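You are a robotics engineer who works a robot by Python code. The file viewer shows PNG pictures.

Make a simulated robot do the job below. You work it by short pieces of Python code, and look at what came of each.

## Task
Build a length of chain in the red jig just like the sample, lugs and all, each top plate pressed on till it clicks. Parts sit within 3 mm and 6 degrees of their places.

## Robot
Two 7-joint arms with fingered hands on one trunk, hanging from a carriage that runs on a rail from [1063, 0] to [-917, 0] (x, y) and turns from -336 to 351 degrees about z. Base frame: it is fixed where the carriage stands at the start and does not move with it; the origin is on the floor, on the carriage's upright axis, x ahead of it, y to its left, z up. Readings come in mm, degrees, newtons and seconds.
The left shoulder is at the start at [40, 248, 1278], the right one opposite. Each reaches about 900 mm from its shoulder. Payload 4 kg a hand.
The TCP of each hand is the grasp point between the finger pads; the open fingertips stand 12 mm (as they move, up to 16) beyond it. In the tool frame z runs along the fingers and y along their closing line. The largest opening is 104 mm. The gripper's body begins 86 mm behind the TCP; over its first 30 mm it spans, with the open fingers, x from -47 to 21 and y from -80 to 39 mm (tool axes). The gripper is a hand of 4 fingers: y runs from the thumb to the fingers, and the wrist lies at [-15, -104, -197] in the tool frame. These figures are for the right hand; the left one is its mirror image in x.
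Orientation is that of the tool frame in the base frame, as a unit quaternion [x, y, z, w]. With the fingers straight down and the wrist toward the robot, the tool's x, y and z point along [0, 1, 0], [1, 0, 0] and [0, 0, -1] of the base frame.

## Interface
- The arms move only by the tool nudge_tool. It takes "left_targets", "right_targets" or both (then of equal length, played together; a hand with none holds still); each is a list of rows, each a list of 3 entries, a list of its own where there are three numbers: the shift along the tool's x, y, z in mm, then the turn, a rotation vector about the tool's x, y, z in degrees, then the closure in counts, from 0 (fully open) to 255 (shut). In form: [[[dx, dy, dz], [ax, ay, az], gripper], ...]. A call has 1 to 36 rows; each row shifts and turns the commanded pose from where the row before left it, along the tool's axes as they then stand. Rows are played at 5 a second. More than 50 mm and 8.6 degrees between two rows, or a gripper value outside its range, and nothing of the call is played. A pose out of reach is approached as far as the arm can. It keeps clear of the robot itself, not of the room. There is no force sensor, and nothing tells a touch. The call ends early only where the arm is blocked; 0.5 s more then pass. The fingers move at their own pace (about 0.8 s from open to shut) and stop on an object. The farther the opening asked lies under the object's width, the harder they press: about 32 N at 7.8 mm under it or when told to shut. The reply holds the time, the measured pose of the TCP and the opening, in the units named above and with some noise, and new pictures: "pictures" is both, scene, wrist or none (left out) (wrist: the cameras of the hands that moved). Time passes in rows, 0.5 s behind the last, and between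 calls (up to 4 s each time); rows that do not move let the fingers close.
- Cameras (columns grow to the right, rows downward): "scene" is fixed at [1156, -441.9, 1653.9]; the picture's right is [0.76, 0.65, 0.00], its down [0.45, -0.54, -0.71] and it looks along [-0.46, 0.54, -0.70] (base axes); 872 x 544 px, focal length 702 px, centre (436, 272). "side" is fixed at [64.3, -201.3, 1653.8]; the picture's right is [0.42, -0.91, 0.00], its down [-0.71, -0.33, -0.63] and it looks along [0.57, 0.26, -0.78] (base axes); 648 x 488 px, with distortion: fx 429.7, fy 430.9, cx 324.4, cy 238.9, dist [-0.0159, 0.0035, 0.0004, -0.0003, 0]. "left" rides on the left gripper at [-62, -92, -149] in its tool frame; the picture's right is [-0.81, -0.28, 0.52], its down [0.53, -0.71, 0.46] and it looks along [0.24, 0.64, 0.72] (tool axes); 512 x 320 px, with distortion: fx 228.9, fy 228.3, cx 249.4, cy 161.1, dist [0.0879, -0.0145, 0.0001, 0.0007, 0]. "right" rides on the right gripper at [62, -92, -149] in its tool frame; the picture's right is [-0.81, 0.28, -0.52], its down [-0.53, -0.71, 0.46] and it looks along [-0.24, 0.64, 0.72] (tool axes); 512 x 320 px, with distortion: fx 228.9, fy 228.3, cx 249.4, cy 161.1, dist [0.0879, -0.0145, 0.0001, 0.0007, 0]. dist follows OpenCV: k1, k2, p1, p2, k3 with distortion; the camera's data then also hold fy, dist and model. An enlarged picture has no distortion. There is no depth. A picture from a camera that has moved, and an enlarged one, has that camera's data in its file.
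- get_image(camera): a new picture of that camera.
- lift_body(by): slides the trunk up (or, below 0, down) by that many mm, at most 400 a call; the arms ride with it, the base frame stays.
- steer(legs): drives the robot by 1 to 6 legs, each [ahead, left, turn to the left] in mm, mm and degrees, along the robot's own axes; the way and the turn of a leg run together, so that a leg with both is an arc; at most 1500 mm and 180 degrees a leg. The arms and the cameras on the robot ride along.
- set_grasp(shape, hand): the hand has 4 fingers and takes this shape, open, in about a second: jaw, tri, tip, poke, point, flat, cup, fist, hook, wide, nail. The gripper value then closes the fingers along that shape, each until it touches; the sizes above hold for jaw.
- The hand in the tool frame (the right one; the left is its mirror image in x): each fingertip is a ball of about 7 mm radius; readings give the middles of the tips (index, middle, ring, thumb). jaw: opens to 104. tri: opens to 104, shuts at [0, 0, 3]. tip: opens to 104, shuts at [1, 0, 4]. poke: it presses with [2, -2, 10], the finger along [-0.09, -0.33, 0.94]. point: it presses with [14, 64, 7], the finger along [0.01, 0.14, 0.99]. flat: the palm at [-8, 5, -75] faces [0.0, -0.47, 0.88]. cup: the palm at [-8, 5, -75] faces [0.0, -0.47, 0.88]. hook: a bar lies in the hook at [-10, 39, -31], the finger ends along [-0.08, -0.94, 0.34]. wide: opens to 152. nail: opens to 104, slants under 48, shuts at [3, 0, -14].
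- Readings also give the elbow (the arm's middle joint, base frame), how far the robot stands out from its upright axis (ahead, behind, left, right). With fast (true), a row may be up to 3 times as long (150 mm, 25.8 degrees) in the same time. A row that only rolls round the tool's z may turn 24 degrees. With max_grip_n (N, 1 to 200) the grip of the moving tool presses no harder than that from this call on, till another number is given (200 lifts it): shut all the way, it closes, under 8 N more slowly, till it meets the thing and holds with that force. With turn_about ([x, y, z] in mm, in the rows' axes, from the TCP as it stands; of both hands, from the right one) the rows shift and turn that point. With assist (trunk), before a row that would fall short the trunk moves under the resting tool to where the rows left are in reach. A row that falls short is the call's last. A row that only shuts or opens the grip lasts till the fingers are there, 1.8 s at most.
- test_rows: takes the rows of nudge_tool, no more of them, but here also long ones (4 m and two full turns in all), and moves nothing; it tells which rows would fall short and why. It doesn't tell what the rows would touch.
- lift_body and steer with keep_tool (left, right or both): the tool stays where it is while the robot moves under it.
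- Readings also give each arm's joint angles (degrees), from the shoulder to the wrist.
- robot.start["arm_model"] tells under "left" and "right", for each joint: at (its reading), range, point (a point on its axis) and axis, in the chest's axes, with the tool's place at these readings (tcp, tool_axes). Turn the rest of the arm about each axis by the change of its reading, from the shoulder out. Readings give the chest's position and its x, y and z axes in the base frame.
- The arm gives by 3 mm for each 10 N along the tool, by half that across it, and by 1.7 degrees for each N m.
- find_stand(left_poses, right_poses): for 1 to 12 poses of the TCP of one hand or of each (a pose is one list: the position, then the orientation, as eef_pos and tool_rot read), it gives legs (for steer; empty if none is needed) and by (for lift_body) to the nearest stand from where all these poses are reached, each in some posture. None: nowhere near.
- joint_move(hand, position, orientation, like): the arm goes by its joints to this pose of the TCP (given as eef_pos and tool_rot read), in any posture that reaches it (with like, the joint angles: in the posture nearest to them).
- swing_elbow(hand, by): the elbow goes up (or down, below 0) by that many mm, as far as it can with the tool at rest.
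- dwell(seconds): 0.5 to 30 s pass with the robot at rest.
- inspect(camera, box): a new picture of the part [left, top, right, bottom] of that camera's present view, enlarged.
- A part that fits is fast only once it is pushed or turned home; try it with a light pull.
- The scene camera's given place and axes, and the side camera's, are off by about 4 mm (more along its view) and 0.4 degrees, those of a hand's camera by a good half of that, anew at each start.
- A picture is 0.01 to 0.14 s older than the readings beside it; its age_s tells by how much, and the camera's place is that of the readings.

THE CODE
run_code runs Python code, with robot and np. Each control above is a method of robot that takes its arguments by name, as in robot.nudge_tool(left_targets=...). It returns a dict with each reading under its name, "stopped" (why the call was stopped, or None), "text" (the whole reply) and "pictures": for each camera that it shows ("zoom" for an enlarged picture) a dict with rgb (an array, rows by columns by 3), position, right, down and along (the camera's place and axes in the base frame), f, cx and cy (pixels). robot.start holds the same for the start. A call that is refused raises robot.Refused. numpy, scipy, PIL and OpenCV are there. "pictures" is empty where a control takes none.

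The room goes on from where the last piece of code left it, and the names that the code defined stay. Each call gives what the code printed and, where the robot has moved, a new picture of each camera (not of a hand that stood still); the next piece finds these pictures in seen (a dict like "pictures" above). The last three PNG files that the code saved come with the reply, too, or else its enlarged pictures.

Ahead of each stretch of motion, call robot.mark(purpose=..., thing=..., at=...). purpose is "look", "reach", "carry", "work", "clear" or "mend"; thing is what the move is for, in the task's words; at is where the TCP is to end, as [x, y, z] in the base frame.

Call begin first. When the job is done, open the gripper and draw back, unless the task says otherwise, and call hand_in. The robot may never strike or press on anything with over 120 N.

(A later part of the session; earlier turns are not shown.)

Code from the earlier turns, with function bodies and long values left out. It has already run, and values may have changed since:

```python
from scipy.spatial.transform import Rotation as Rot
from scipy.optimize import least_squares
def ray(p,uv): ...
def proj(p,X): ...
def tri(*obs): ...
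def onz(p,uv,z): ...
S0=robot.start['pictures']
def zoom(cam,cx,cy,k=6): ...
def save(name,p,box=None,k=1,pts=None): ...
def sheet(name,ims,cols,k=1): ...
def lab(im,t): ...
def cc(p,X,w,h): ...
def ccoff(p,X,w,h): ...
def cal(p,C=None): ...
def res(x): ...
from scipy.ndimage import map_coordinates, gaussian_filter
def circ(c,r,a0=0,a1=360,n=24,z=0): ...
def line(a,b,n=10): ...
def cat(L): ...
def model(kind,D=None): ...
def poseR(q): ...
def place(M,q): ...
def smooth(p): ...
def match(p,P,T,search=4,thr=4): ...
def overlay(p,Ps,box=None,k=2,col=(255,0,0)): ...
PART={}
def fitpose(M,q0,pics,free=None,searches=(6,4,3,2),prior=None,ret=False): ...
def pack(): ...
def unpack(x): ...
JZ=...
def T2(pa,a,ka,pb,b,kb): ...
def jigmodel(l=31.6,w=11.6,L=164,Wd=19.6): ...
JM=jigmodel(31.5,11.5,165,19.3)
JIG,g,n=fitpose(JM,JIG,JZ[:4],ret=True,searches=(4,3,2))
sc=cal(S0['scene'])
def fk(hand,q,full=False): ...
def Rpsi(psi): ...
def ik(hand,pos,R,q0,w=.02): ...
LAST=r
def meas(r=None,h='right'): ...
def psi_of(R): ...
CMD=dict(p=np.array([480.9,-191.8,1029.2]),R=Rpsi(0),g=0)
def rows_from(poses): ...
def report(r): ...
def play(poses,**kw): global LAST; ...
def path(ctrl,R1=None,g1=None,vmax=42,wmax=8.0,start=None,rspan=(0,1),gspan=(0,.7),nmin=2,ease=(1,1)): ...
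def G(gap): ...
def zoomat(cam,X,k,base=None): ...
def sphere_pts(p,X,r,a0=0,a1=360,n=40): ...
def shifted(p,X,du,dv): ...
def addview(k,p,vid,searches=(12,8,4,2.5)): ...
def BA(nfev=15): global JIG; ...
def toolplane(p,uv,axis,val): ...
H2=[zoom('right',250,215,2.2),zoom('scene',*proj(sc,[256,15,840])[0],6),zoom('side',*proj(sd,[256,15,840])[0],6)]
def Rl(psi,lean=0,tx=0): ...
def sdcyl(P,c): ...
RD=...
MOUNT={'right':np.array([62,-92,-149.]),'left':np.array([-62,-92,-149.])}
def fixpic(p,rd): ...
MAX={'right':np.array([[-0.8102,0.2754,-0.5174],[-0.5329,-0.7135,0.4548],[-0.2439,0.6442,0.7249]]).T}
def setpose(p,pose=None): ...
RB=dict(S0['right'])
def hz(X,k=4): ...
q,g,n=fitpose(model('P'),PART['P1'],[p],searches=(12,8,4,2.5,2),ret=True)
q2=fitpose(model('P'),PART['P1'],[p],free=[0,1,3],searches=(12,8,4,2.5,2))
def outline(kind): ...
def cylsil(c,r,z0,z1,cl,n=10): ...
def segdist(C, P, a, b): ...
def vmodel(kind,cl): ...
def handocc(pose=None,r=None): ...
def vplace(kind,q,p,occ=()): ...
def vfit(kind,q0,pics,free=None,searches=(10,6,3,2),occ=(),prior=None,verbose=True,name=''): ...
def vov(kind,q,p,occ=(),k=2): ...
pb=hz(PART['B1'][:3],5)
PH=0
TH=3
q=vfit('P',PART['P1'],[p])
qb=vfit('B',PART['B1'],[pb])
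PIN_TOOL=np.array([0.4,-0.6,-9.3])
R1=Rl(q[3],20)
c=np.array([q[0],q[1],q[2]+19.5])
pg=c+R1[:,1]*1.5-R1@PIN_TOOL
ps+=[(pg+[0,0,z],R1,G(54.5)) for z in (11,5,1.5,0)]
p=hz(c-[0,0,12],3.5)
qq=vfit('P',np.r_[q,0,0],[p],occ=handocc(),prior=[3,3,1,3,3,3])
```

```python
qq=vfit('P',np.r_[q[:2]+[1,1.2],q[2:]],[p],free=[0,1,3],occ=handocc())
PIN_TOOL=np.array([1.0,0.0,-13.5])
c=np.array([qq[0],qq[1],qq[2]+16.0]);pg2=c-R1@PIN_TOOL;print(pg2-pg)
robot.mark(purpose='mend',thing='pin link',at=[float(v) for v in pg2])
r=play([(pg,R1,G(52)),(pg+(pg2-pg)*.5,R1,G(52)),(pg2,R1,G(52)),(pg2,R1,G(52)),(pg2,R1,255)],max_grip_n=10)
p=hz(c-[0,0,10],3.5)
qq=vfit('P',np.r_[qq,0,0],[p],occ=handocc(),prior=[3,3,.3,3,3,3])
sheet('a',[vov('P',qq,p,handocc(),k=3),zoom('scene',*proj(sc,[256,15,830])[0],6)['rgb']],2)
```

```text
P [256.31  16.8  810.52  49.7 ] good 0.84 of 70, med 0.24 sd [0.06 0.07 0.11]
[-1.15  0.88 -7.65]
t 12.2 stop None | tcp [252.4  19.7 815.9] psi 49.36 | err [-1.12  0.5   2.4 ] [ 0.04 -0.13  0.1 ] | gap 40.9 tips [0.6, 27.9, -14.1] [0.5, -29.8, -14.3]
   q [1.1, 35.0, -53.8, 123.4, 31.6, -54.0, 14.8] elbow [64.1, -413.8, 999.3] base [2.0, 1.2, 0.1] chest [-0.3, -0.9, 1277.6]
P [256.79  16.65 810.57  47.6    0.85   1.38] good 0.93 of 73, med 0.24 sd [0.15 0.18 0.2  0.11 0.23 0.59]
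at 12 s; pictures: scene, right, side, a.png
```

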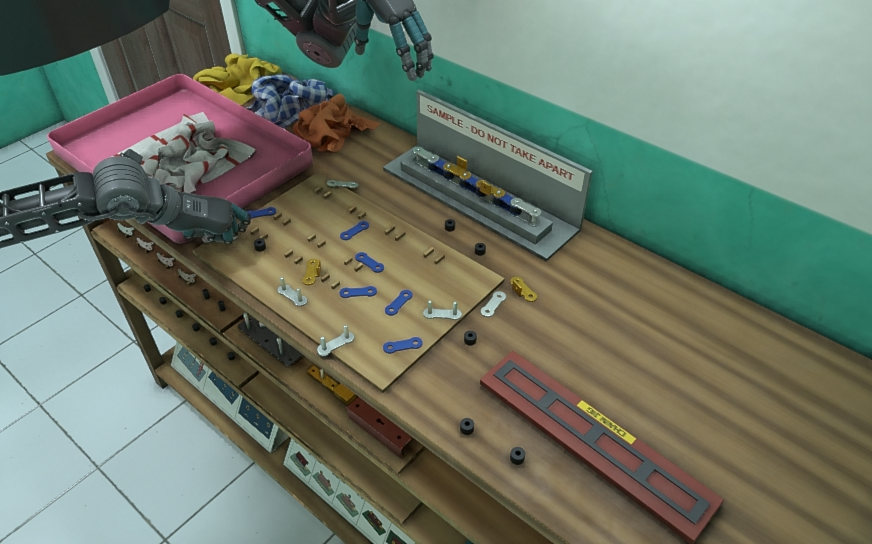

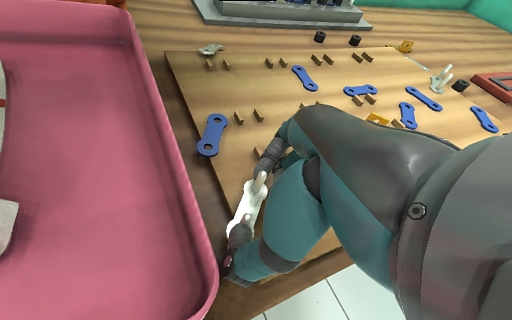

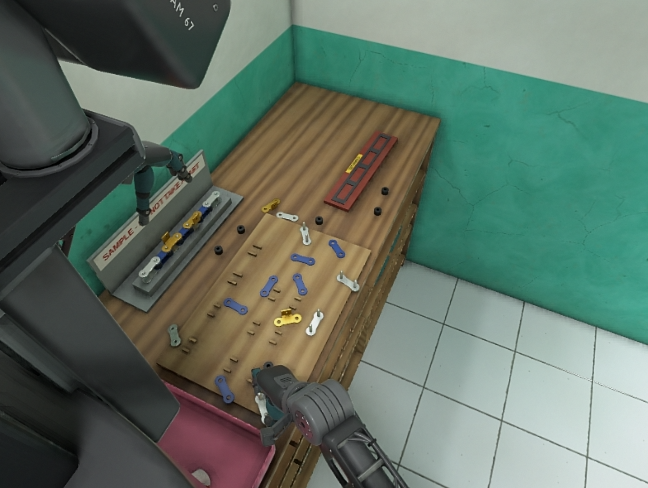

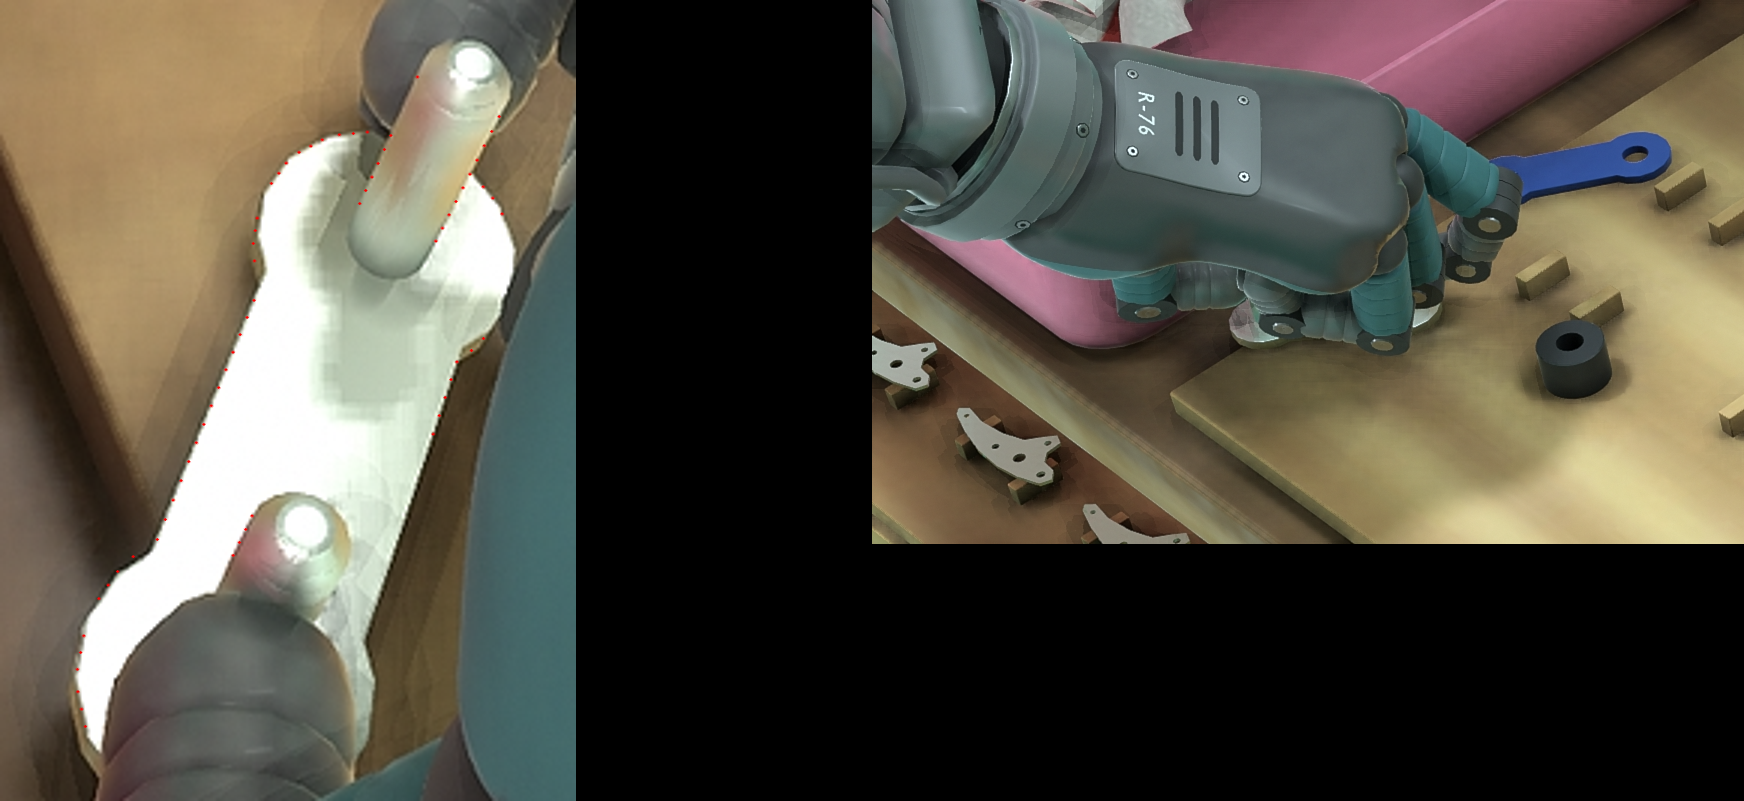

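```python
zs=zoom('scene',*proj(sc,[256,15,830])[0],6)
pT,RT=CMD['p']+[0,0,1],CMD['R']
print('gap41 idx DIP',toolplane(zs,(1466-872,270),0,-5),'PIP',toolplane(zs,(1489-872,225),0,-3),'thumb IP',toolplane(zs,(1147-872,312),0,-6))
pT,RT=RD['right2']
print('gap59 idx DIP',toolplane(H2[1],(582,181),0,-6),'PIP',toolplane(H2[1],(584,105),0,-4),'ringDIP',toolplane(H2[1],(378,202),0,-33),'ringPIP',toolplane(H2[1],(478,212),0,-35))
def jpos(s,t=0,z=0,J=None):
    J=JIG if J is None else J
    return np.array(J[:3])+poseR(J)@np.array([s,t,z],float)
def inhand(q): return CMD['R'].T@(np.array(q[:3])-CMD['p']),CMD['R'].T@poseR(q)
def R2q(P,R):
    y,pt,ro=Rot.from_matrix(R).as_euler('ZYX',degrees=True);return np.r_[P,y,ro,pt]
def held(): return R2q(CMD['p']+CMD['R']@HOLD[0],CMD['R']@HOLD[1])
HOLD=inhand(qq)
goal=jpos(120);print(goal)
R2=Rl(JIG[3]+1.7,20)
for X in (600,650,700):
    qj,e=ik('right',goal+[-X,0,10-1277.6],R2,np.array(LAST['right_joint angles']));print(X,qj.round(0),e)
robot.mark(purpose='carry',thing='pin link',at=[float(v) for v in goal+[0,0,5]])
p0=CMD['p'].copy();end=np.array([goal[0]-620,goal[1],868.])
ps=[(p0+[0,0,z],R1,255) for z in (3,10,20)]
ps+=path([p0+[0,0,75],end+[-60,0,8],end],R2,255,start=ps[-1],rspan=(.15,1),ease=(0,1))
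r=play(ps)
p=hz(held()[:3],3.5);qq=vfit('P',held(),[p],occ=handocc(),prior=[3,3,3,5,10,5]);print(inhand(qq)[0],HOLD[0])
sheet('a',[vov('P',qq,p,handocc(),k=3),zoomat('scene',held()[:3],6,S0['scene'])['rgb']],2)
```

```text
gap41 idx DIP [ -5.    41.28 -16.71] PIP [ -3.    52.03 -38.04] thumb IP [ -6.   -51.65 -12.76]
gap59 idx DIP [ -6.    48.01 -16.99] PIP [ -4.    53.46 -42.58] ringDIP [-33.    -2.45 -38.07] ringPIP [-35.    23.77 -32.69]
[1098.22   87.08  816.49]
600 [ 14.   1. -44.  92.  -6. -63.  56.] 0.012295808373473634
650 [  6.   2. -45. 101. -11. -65.  57.] 0.01267543399075143
700 [ -1.   4. -47. 107. -16. -66.  58.] 0.013549566239951011
t 14.9 stop None | tcp [478.3  87.2 870. ] psi -2.07 | err [0.08 0.12 2.  ] [-0.21 -0.04 -0.  ] | gap 40.9 tips [0.6, 27.9, -14.1] [1.7, -29.3, -13.8]
   q [19.5, 7.8, -51.9, 101.2, -1.6, -71.6, 64.6] elbow [166.7, -265.0, 977.3] base [2.0, 1.2, 0.1] chest [-0.2, -0.8, 1277.4]
P [478.66  83.32 864.49  -4.29   1.91   1.37] good 0.93 of 71, med 0.20 sd [0.6  0.05 1.08 0.11 0.23 0.93]
[-4.71  0.58  2.02] [-4.89  0.19  1.34]
at 15 s; pictures: scene, right, side, a.png
```

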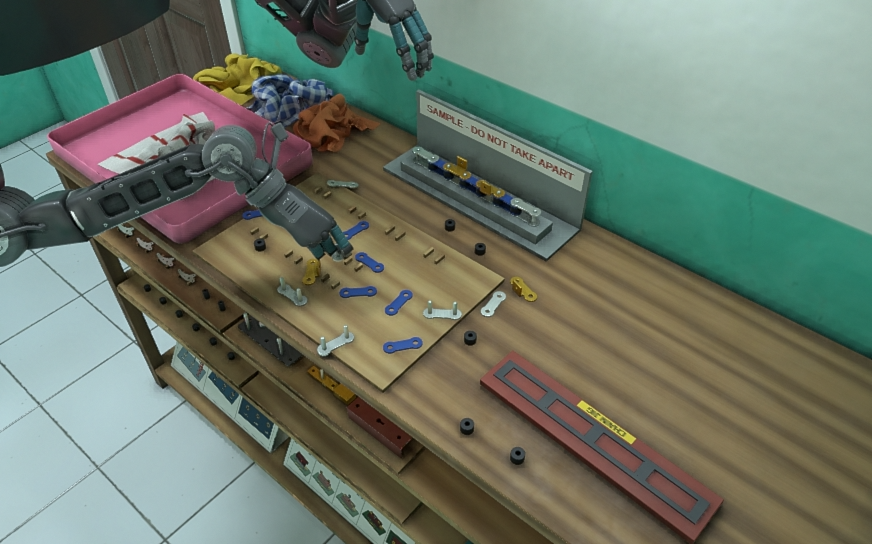

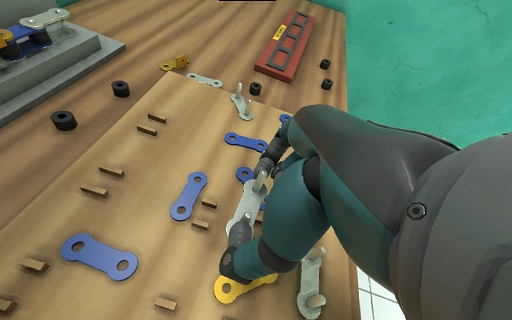

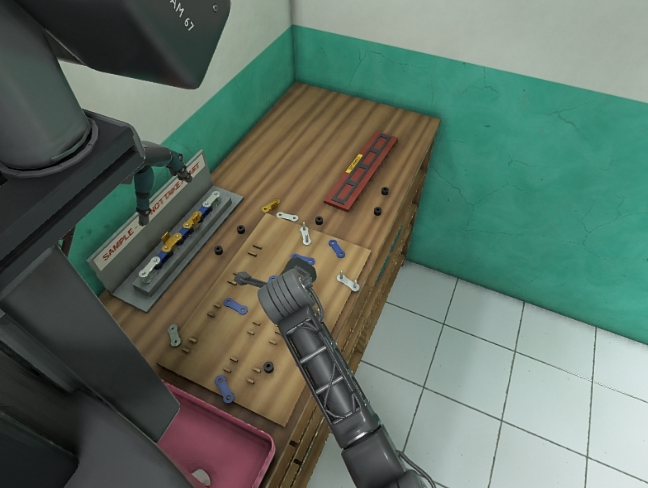

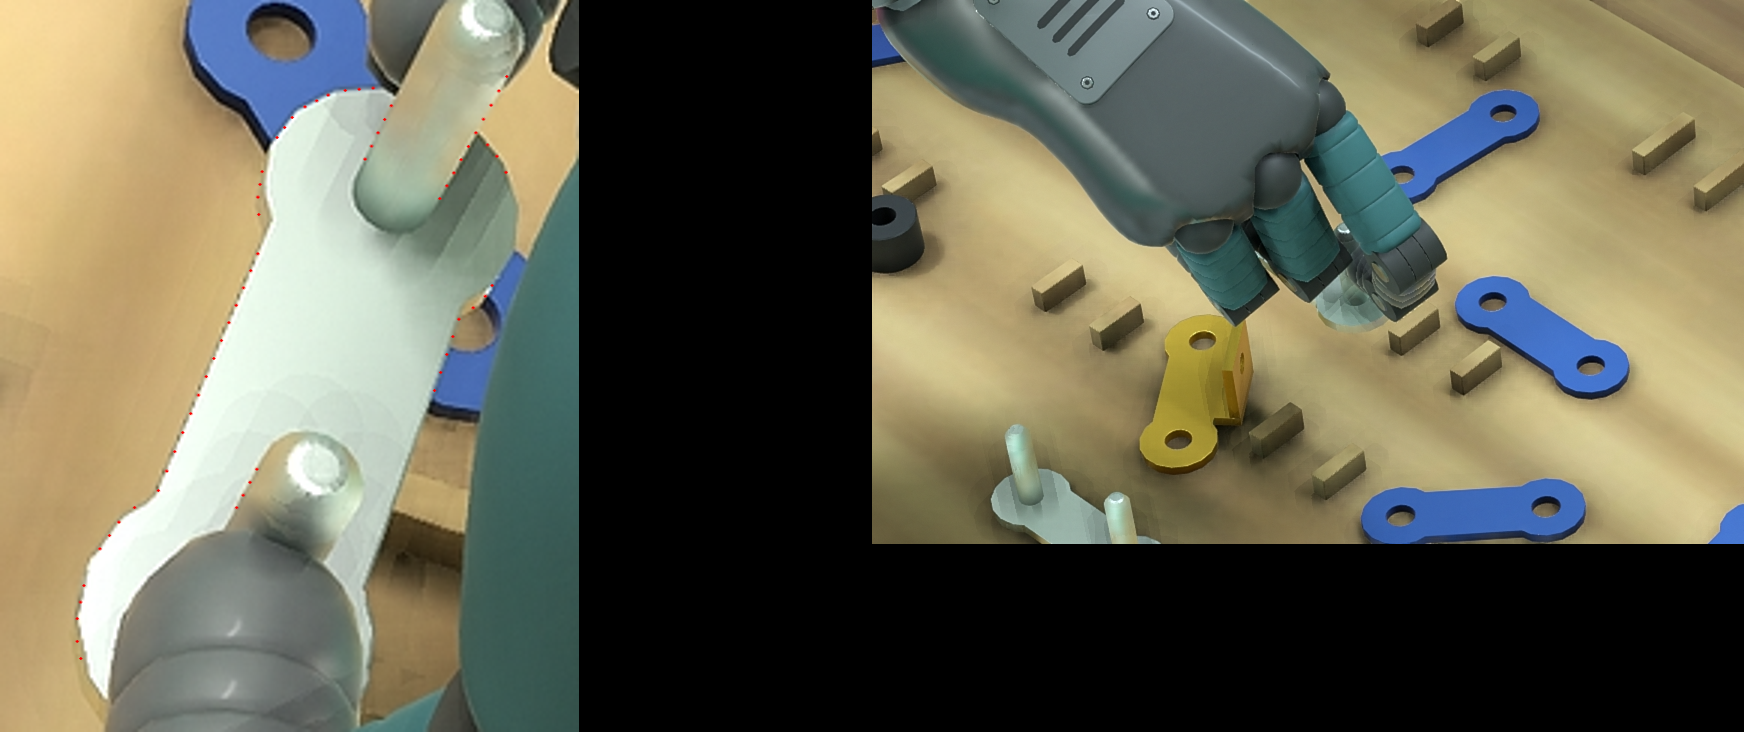

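```python
def locate(items,occ=(),rot=True,searches=(10,6,3,2),verbose=True):
    """items: (kind,q,pic). Gives the true tool pose that explains the pictures."""
    P0,R0=CMD['p'].copy(),CMD['R'].copy();x=np.zeros(6)
    def pose(x): return P0+x[:3],Rot.from_rotvec(np.radians(x[3:])).as_matrix()@R0
    for s in searches:
        oc=handocc(pose(x));dat=[]
        for kind,q,p in items:
            pp=setpose(p,pose(x));M=vplace(kind,q,pp,oc)
            if len(M[0])<5: continue
            W=place(M,q);dat.append((p,W[0],match(pp,*W,search=s)))
        def f(x):
            r=[((proj(cal(setpose(p,pose(x))),W)-m[0])*m[1]).sum(1)[m[2]] for p,W,m in dat]
            return np.concatenate(r+[x[:3]/3,x[3:]/(.3 if rot else .001)])
        so=least_squares(f,x,loss='cauchy',f_scale=max(.5,s/4));x=so.x
    for kind,q,p in items: setpose(p)
    if verbose: print('true-cmd',x,'good %.2f of %d'%(np.mean(abs(so.fun)<.8),len(so.fun)),'sd',np.sqrt(np.diag(np.linalg.inv(so.jac.T@so.jac)))*.6,'| reading-cmd',meas()[0]-P0)
    return x
it=[(k[0],PART[k],hz(PART[k][:3],z)) for k,z in[('B2',4.5),('B3',5),('B5',6),('R2',6),('R3',6),('S2',6),('P2',4),('R4',6)]]+[('J',JIG,hz(JIG[:3],4))]
x=locate(it)
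HOLD=inhand(qq)
def drive(dx):
    global LAST
    b0=np.array(LAST['chest position']);m0=meas()[0]
    r=robot.steer(legs=[[float(dx),0,0]]);LAST=r
    print('chest moved',np.array(r['chest position'])-b0,'tcp moved',meas()[0]-m0,r['stopped'])
    CMD['p']=CMD['p']+[r['chest position'][0]-b0[0],0,0];report(r);return r
r=drive(620)
pj=hz(jpos(120),2.2);save('a',pj,None,2)
```

```text
true-cmd [ 0.73  0.22  2.01 -0.18 -0.09  0.06] good 0.86 of 1123 sd [0.02 0.02 0.05 0.01 0.01 0.  ] | reading-cmd [0.08 0.12 2.  ]
chest moved [627.6   1.1  -0.8] tcp moved [624.9   0.1  -1. ] None
t 18.5 stop None | tcp [1103.2   87.3  869. ] psi -1.92 | err [-2.62  0.22  1.  ] [-0.29 -0.15  0.14] | gap 40.4 tips [2.4, 27.1, -12.8] [1.3, -29.4, -14.8]
   q [19.4, 7.9, -51.9, 101.3, -1.6, -71.6, 64.5] elbow [791.1, -270.2, 978.1] base [624.5, 2.1, 0.3] chest [627.4, 0.3, 1276.6]
at 19 s; pictures: scene, right, left, side, a.png
```

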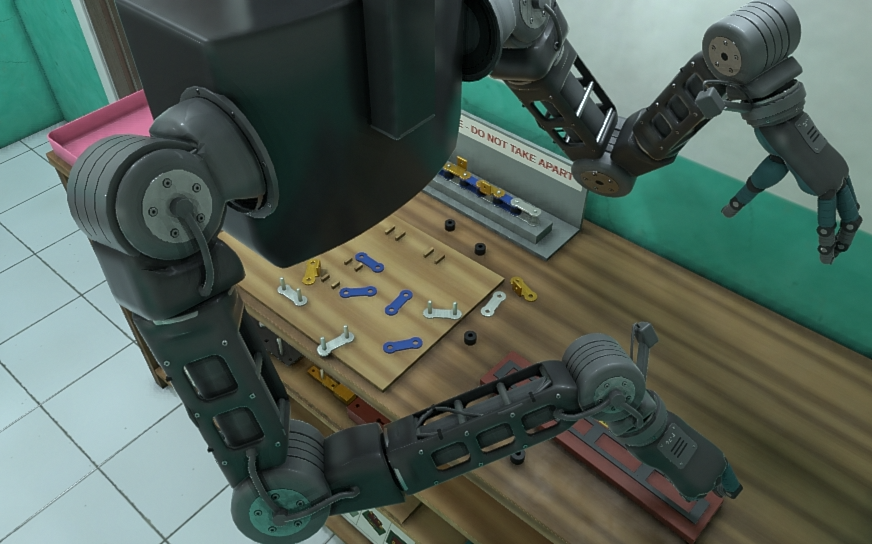

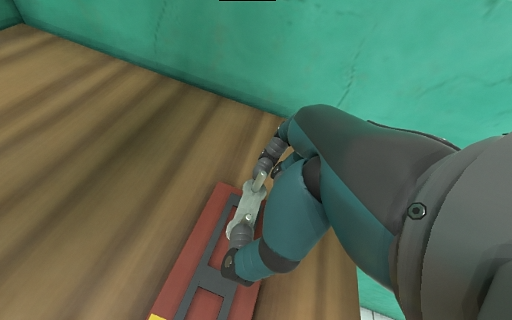

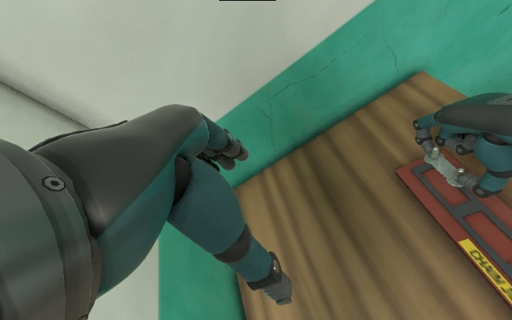

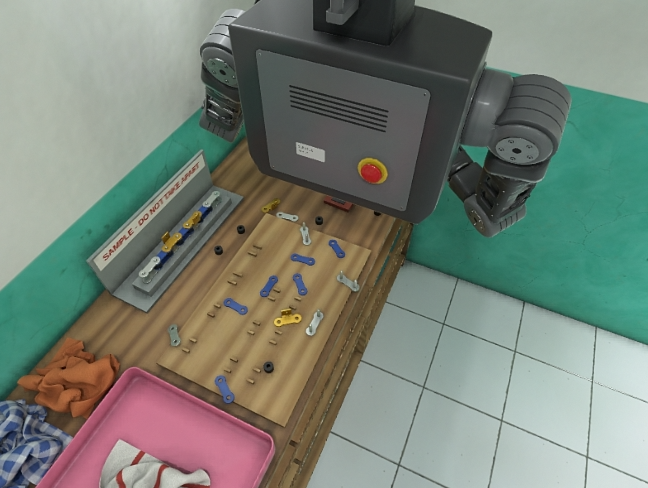

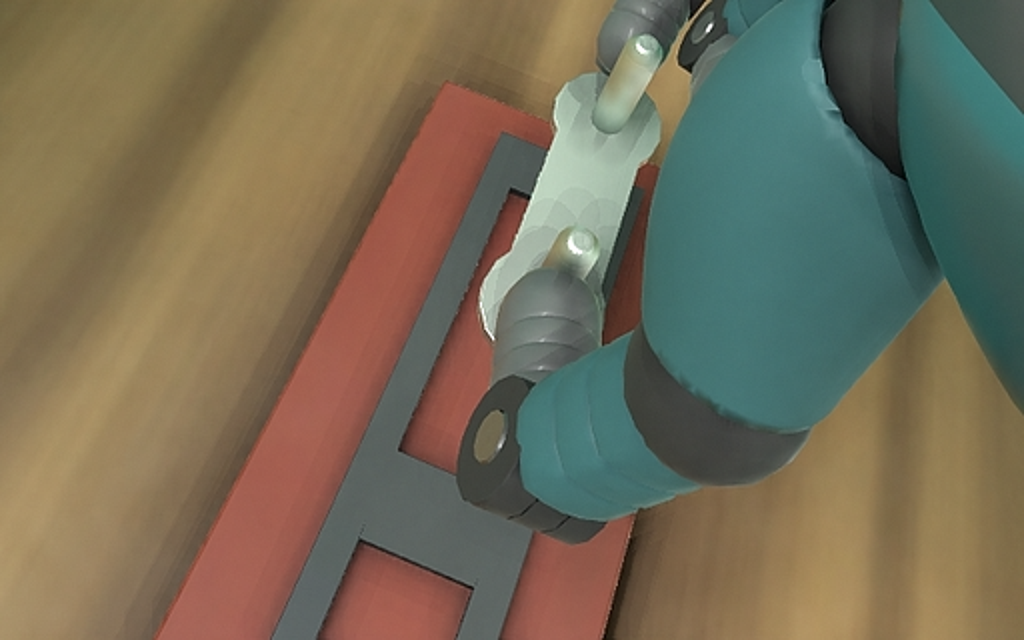

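```python
MAX['left']=np.array([[-0.8102,-0.2754,0.5174],[0.5329,-0.7135,0.4548],[0.2439,0.6442,0.7249]]).T
LB=dict(S0['left'])
def setleft(p,x=np.zeros(6)):
    P,R=meas(LAST,'left');P=P+x[:3];R=Rot.from_rotvec(np.radians(x[3:])).as_matrix()@R
    p['position']=P+R@MOUNT['left'];p['right'],p['down'],p['along']=(R@MAX['left']).T;return p
def lz(X,k=6):
    u,v=proj(cal(setleft(dict(LB))),X)[0];return setleft(zoom('left',u,v,k))
def hocc(kind=None):
    oc=handocc()
    if kind:
        q=held();R=poseR(q);c=q[:3]
        if kind=='R': oc.append((c-R@[0,0,4],c-R@[0,0,10],13))
        else: oc.append((c+R@[-20,0,-1.5],c+R@[20,0,-1.5],13.5))
        if kind=='P': oc+=[(c+R@[x,0,0],c+R@[x,0,25],5.5) for x in(-20,20)]
        if kind=='Y': oc+=[(c+R@[-11,15,z],c+R@[11,15,z],5) for z in(0,6,12,18)]
    return oc
def locleft(items,occ=(),searches=(10,6,3,2)):
    x=np.zeros(6)
    for s in searches:
        dat=[]
        for kind,q,p in items:
            setleft(p,x);W=place(vplace(kind,q,p,occ),q)
            if len(W[0])>4: dat.append((p,W[0],match(p,*W,search=s)))
        def f(x): return np.concatenate([((proj(cal(setleft(p,x)),W)-m[0])*m[1]).sum(1)[m[2]] for p,W,m in dat]+[x[:3]/1.5,x[3:]/.15])
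        so=least_squares(f,x,loss='cauchy',f_scale=max(.5,s/4));x=so.x
    for kind,q,p in items: setleft(p,x)
    print('left off',x,'good %.2f of %d'%(np.mean(abs(so.fun)<.8),len(so.fun)));return x
def locate(items,kind=None,searches=(10,6,3,2),sp=1.5,sr=.15,apply=True,extra=()):
    P0,R0=CMD['p'].copy(),CMD['R'].copy();x=np.zeros(6)
    def pose(x): return P0+x[:3],Rot.from_rotvec(np.radians(x[3:])).as_matrix()@R0
    for s in searches:
        CMD['p'],CMD['R']=pose(x);oc=hocc(kind)+list(extra);dat=[]
        for k_,q,p in items:
            pp=setpose(p,pose(x));M=vplace(k_,q,pp,oc)
            if len(M[0])<5: continue
            W=place(M,q);dat.append((p,W[0],match(pp,*W,search=s)))
        def f(x):
            r=[((proj(cal(setpose(p,pose(x))),W)-m[0])*m[1]).sum(1)[m[2]] for p,W,m in dat]
            return np.concatenate(r+[x[:3]/sp*3,x[3:]/sr*3])
        so=least_squares(f,x,loss='cauchy',f_scale=max(.5,s/4));x=so.x
    CMD['p'],CMD['R']=pose(x) if apply else (P0,R0)
    for k_,q,p in items: setpose(p)
    print('true-cmd',x,'good %.2f of %d'%(np.mean(abs(so.fun)<.8),len(so.fun)),'sd',np.sqrt(np.diag(np.linalg.inv(so.jac.T@so.jac)))[:3]*.6,'| reading-true',meas()[0]-pose(x)[0])
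    return x
def anchor(): CMD['p']=meas()[0]
# denser jig model, with the red base's top edge left out
def jigmodel2(l=31.5,w=11.5,L=165,Wd=19.3):
    Ls=[]
    for cx in(-120,-40,40,120):
        Ls+=[line((cx-l+2,w,0),(cx+l-2,w,0),20),line((cx-l+2,-w,0),(cx+l-2,-w,0),20),line((cx-l,-w+2,0),(cx-l,w-2,0),12),line((cx+l,-w+2,0),(cx+l,w-2,0),12)]
    Ls+=[line((-L+2,Wd,0),(L-2,Wd,0),100),line((-L+2,-Wd,0),(L-2,-Wd,0),100),line((-L,-Wd+2,0),(-L,Wd-2,0),16),line((L,-Wd+2,0),(L,Wd-2,0),16)]
    return cat(Ls)
JM=jigmodel2()
anchor()
J1=[hz(jpos(135,8),4),hz(jpos(70,5),4)]
locate([('J',JIG,p) for p in J1],'P')
L1=[lz(jpos(120,0,20),5),lz(jpos(40),5)]
xl=locleft([('J',JIG,p) for p in L1],hocc('P'))
p=hz(held()[:3],3.5)
q1=vfit('P',held(),[p],occ=handocc(),prior=[3,3,3,5,10,5])
qq=vfit('P',q1,[p,L1[0]],occ=handocc(),prior=[3,3,3,5,10,5],searches=(6,3,2))
def full(p,Ps,k=1.5): return overlay(p,Ps,box=[0,0,p['rgb'].shape[1],p['rgb'].shape[0]],k=k)
def vp(kind,q,p,oc=()): return place(vplace(kind,q,p,oc),q)[0]
sheet('a',[full(pp,[vp('J',JIG,pp,hocc('P')),vp('P',qq,pp,handocc())],1.7) for pp in J1+[p,L1[0]]],2)
```

```text
true-cmd [ 0.09  0.24  6.51  0.   -0.    0.08] good 0.73 of 105 sd [0.07 0.05 0.28] | reading-true [-0.09 -0.24 -6.51]
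left off [-0.85 12.92 -9.05 -2.7   0.03 -0.03] good 0.61 of 217
P [1103.23   83.79  872.59   -2.6     2.48    1.81] good 0.94 of 67, med 0.15 sd [0.42 0.04 0.75 0.11 0.23 0.8 ]
P [1102.39   83.85  873.55   -2.57    2.16    1.43] good 0.84 of 92, med 0.21 sd [0.12 0.03 0.23 0.08 0.16 0.3 ]
at 19 s; pictures: a.png
```

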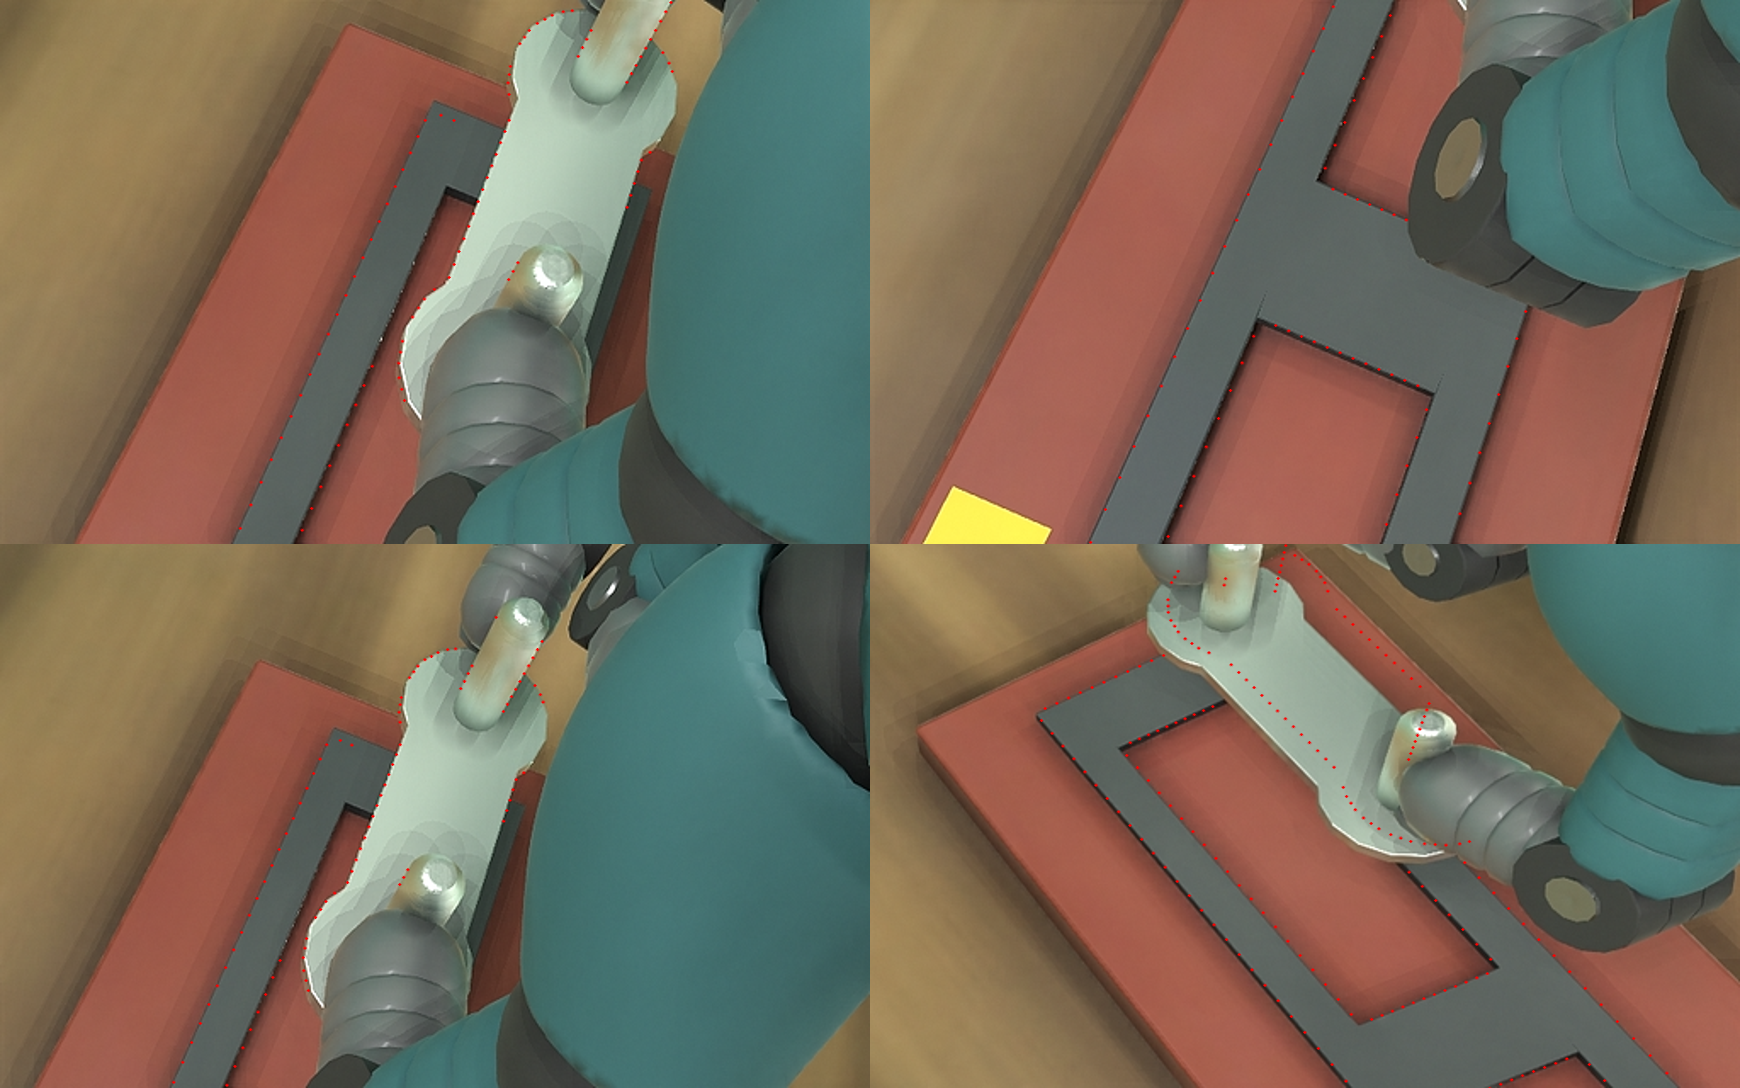

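```python
def feat(p,kind):
    key='_f'+kind
    if key not in p:
        im=smooth(p)
        if kind=='J': f=(im[...,0]-im[...,1])[...,None]*2
        elif kind=='B': f=((im[...,2]-im[...,0])/(im.sum(2)+30)*400)[...,None]
        else: f=np.sqrt(im+10)*16
        p[key]=f
    return p[key]
def match2(p,P,T,kind='x',search=4,thr=5):
    pc=cal(p);a=proj(pc,P);b=proj(pc,P+.2*T);t=b-a;t/=np.linalg.norm(t,axis=1)[:,None]+1e-9
    n=np.stack([-t[:,1],t[:,0]],1)
    s=np.arange(-search-1,search+1.01,.25);im=feat(p,kind if kind in 'JB' else 'x');H,W=im.shape[:2]
    V=0
    for o in (-1,0,1):
        Q=a[:,None,:]+n[:,None,:]*s[None,:,None]+o*t[:,None,:]-.5
        V=V+np.stack([map_coordinates(im[...,c],[Q[...,1],Q[...,0]],order=1,mode='nearest') for c in range(im.shape[2])],-1)/3
    Gd=np.linalg.norm(V[:,4:]-V[:,:-4],axis=2);ss=s[2:-2]
    G2=Gd*np.exp(-.5*(ss/(search*.9))**2)
    loc=np.zeros_like(Gd,bool);loc[:,1:-1]=(Gd[:,1:-1]>=Gd[:,2:])&(Gd[:,1:-1]>=Gd[:,:-2])
    j=np.argmax(G2*loc,1);i=np.arange(len(P))
    ok=loc[i,j]&(Gd[i,j]>thr)&(a[:,0]>3)&(a[:,0]<W-3)&(a[:,1]>3)&(a[:,1]<H-3)
    jj=np.clip(j,1,Gd.shape[1]-2);den=Gd[i,jj-1]-2*Gd[i,jj]+Gd[i,jj+1]
    off=np.clip(.5*(Gd[i,jj-1]-Gd[i,jj+1])/np.where(np.abs(den)<1e-9,-1e-9,den),-1,1)*.25
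    return a+n*(ss[j]+off)[:,None],n,ok
def rob(r,c): return np.sign(r)*c*np.sqrt(np.log1p((r/c)**2))
JD=dict(l=31.5,w=11.5,L=165.,Wd=19.5,h=2.7)
def jmodel(cl,D=None):
    D=D or JD;l,w,L,Wd,h=[D[k] for k in('l','w','L','Wd','h')];Ls=[]
    def add(a,b,n,N):
        P,T=line(a+(0,),b+(0,),n);vis=(cl-P)@np.array(N+(0,))>0;P[vis,2]=-h;Ls.append((P,T))
    for cx in(-120,-40,40,120):
        add((cx-l+4,w),(cx+l-4,w),24,(0,-1));add((cx-l+4,-w),(cx+l-4,-w),24,(0,1))
        add((cx-l,-w+3),(cx-l,w-3),14,(1,0));add((cx+l,-w+3),(cx+l,w-3),14,(-1,0))
    add((-L+3,Wd),(L-3,Wd),110,(0,1));add((-L+3,-Wd),(L-3,-Wd),110,(0,-1));add((-L,-Wd+3),(-L,Wd-3),20,(-1,0));add((L,-Wd+3),(L,Wd-3),20,(1,0))
    return cat(Ls)
_vm=vmodel
def vmodel(kind,cl): return jmodel(cl) if kind=='J' else _vm(kind,cl)
jk=list(JD);x=np.r_[JIG,[JD[k] for k in jk]]
for s in(4,3,2):
    cls=[poseR(x[:4]).T@(cal(p)['position']-x[:3]) for p in JZ]
    ms=[match2(p,*place(jmodel(c,dict(zip(jk,x[4:]))),x[:4]),'J',s) for p,c in zip(JZ,cls)]
    def f(x): return np.concatenate([rob(((proj(cal(p),place(jmodel(c,dict(zip(jk,x[4:]))),x[:4])[0])-m[0])*m[1]).sum(1)[m[2]],.7) for p,c,m in zip(JZ,cls,ms)])
    so=least_squares(f,x);x=so.x
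print(x,np.median(abs(so.fun)),np.mean(abs(so.fun)<.6));JIG=x[:4].copy();JD.update(zip(jk,x[4:]))
def vfit(kind,q0,pics,free=None,searches=(10,6,3,2),occ=(),prior=None,verbose=True,name='',qp=None):
    q=np.array(q0,float);free=list(range(len(q))) if free is None else list(free);qp=np.array(q0 if qp is None else qp,float)
    for s in searches:
        Ms=[vplace(kind,q,p,occ) for p in pics];us=[i for i,M in enumerate(Ms) if len(M[0])>2]
        ms={i:match2(pics[i],*place(Ms[i],q),kind,s) for i in us};cs=[cal(p) for p in pics]
        def raw(x):
            qq=q.copy();qq[free]=x
            return [((proj(cs[i],place(Ms[i],qq)[0])-ms[i][0])*ms[i][1]).sum(1)[ms[i][2]] for i in us]
        def f(x):
            r=[rob(np.concatenate(raw(x)),max(.5,s/4))]
            if prior is not None: r.append((x-qp[free])/np.array(prior))
            return np.concatenate(r)
        so=least_squares(f,q[free]);q[free]=so.x
    if verbose:
        sd_=np.sqrt(np.diag(np.linalg.pinv(so.jac.T@so.jac)))*.6
        print(name or kind,q,'good',['%d/%d'%(np.sum(abs(r)<.8),len(r)) for r in raw(q[free])],'sd',sd_)
    return q
def _loc(items,setter,occf,sp,sr,searches):
    x=np.zeros(6)
    for s in searches:
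        oc=occf(x);dat=[]
        for k_,q,p in items:
            setter(p,x);M=vplace(k_,q,p,oc)
            if len(M[0])<3: continue
            W=place(M,q);dat.append((p,W[0],match2(p,*W,k_,s)))
        def raw(x): return np.concatenate([((proj(cal(setter(p,x)),W)-m[0])*m[1]).sum(1)[m[2]] for p,W,m in dat])
        so=least_squares(lambda x:np.r_[rob(raw(x),max(.5,s/4)),x[:3]/sp*2,x[3:]/sr*2],x);x=so.x
    r=raw(x)
    return x,'good %d/%d sd %s'%(np.sum(abs(r)<.8),len(r),np.sqrt(np.diag(np.linalg.inv(so.jac.T@so.jac)))[:3]*.6)
def locate(items,kind=None,searches=(12,7,3,2),sp=1.,sr=.12,extra=()):
    P0,R0=CMD['p'].copy(),CMD['R'].copy()
    def pose(x): return P0+x[:3],Rot.from_rotvec(np.radians(x[3:])).as_matrix()@R0
    def occf(x):
        CMD['p'],CMD['R']=pose(x);return hocc(kind)+list(extra)
    x,t=_loc(items,lambda p,x:setpose(p,pose(x)),occf,sp,sr,searches)
    CMD['p'],CMD['R']=pose(x)
    for k_,q,p in items: setpose(p)
    print('true-cmd',x,t,'| reading-true',meas()[0]-CMD['p']);return x
def locleft(items,occ=(),searches=(12,7,3,2)):
    x,t=_loc(items,setleft,lambda x:occ,1.5,.15,searches)
    for k_,q,p in items: setleft(p,x)
    print('left off',x,t);return x
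anchor();CMD['R']=Rot.from_rotvec(np.radians([-.2,-.1,.1])).as_matrix()@R2
locate([('J',JIG,p) for p in J1],'P')
xl=locleft([('J',JIG,p) for p in L1],hocc('P'))
p=hz(held()[:3],3.5)
q1=vfit('P',held(),[p],occ=handocc(),prior=[3,3,3,5,10,5])
qq=vfit('P',q1,[p,L1[0]],occ=handocc(),prior=[3,3,3,5,10,5],searches=(6,3,2))
sheet('a',[full(pp,[vp('J',JIG,pp,hocc('P')),vp('P',qq,pp,handocc())],1.7) for pp in J1+[p,L1[0]]],2)
```

```text
[978.48  94.91 816.5   -3.76  31.68  11.64 165.01  18.97   2.71] 0.12647654173271577 0.8075
true-cmd [ 1.19  0.22  0.63  0.   -0.02  0.03] good 114/114 sd [0.06 0.04 0.18] | reading-true [-1.19 -0.22 -0.63]
left off [-1.15 -0.22  0.83 -0.04  0.04 -0.04] good 231/231 sd [0.22 0.2  0.21]
P [1104.4    83.76  866.59   -2.56    2.27    1.61] good ['57/61'] sd [0.37 0.04 0.68 0.09 0.19 0.62]
P [1103.38   83.82  868.64   -2.36    2.44    3.04] good ['57/62', '42/78'] sd [0.07 0.03 0.13 0.07 0.16 0.22]
at 19 s; pictures: a.png
```

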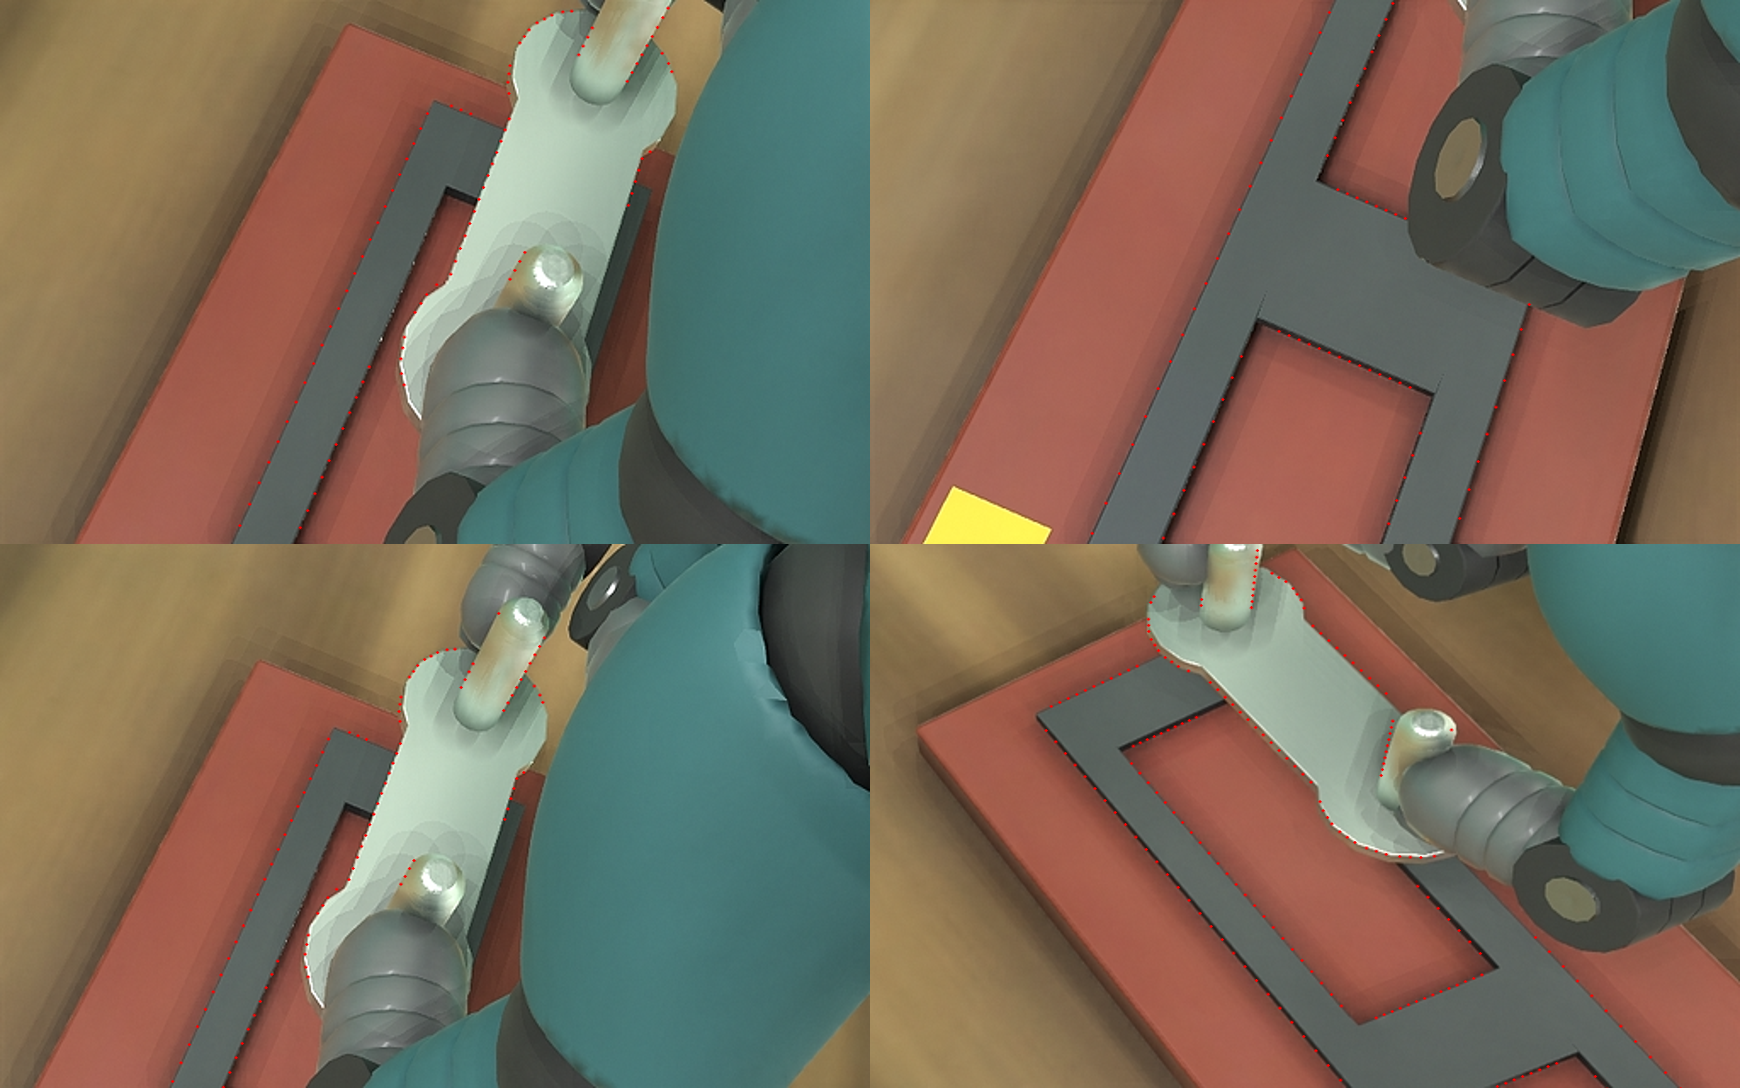

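```python
BOT=False
def vmodel(kind,cl):
    if kind=='J': return jmodel(cl)
    if kind in('R','B','pin'): return _vm(kind,cl)
    P,T=outline(kind);N=np.stack([T[:,1],-T[:,0],0*T[:,0]],1);d=cl-P;vis=(d*N).sum(1)/np.linalg.norm(d,axis=1)>.25
    L=[(P,T)]
    if BOT: L.append((P[vis]-[0,0,TH],T[vis]))
    if kind!='P':
        for x in(-20,20): L.append(circ((x,0),3.75,n=24))
    P,T=cat(L);keep=np.ones(len(P),bool)
    if kind=='P':
        for x in(-20,20): keep&=segdist(cl,P,(x,0,0),(x,0,24))>4.5
        L=[(P[keep],T[keep])]+[cylsil((x,0),3.47,2,21,cl,12) for x in(-20,20)]
        for x in(-20,20):
            Pc,Tc=circ((x,0),3.47,n=20);k=((cl-Pc)*(Pc-[x,0,0])).sum(1)>0;L.append((Pc[k],Tc[k]))
        return cat(L)
    if kind=='Y':
        for z in(0,5,10,15,19): keep&=segdist(cl,P,(-11,15,z),(11,15,z))>3.5
        keep&=~((P[:,1]>7)&(abs(P[:,0])<14))
    return P[keep],T[keep]
q1=vfit('P',held(),[p],occ=handocc(),prior=[3,3,3,5,10,5])
qq=vfit('P',q1,[p,L1[0]],occ=handocc(),prior=[3,3,3,5,10,5],searches=(6,3,2))
sheet('a',[vov('P',qq,pp,handocc(),k=3) for pp in [p,L1[0]]],2)
print(inhand(qq)[0],HOLD[0], 'goal',jpos(120,0,.3))
```

```text
P [1103.55   83.91  866.9    -2.68    1.92   -0.21] good ['75/78'] sd [0.33 0.03 0.62 0.08 0.16 0.49]
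P [1103.47   83.9   867.24   -2.7     1.83    0.03] good ['75/79', '94/98'] sd [0.05 0.03 0.1  0.05 0.13 0.15]
[-4.24 -0.81  1.01] [-4.71  0.58  2.02] goal [1098.22   87.03  816.8 ]
at 19 s; pictures: a.png
```

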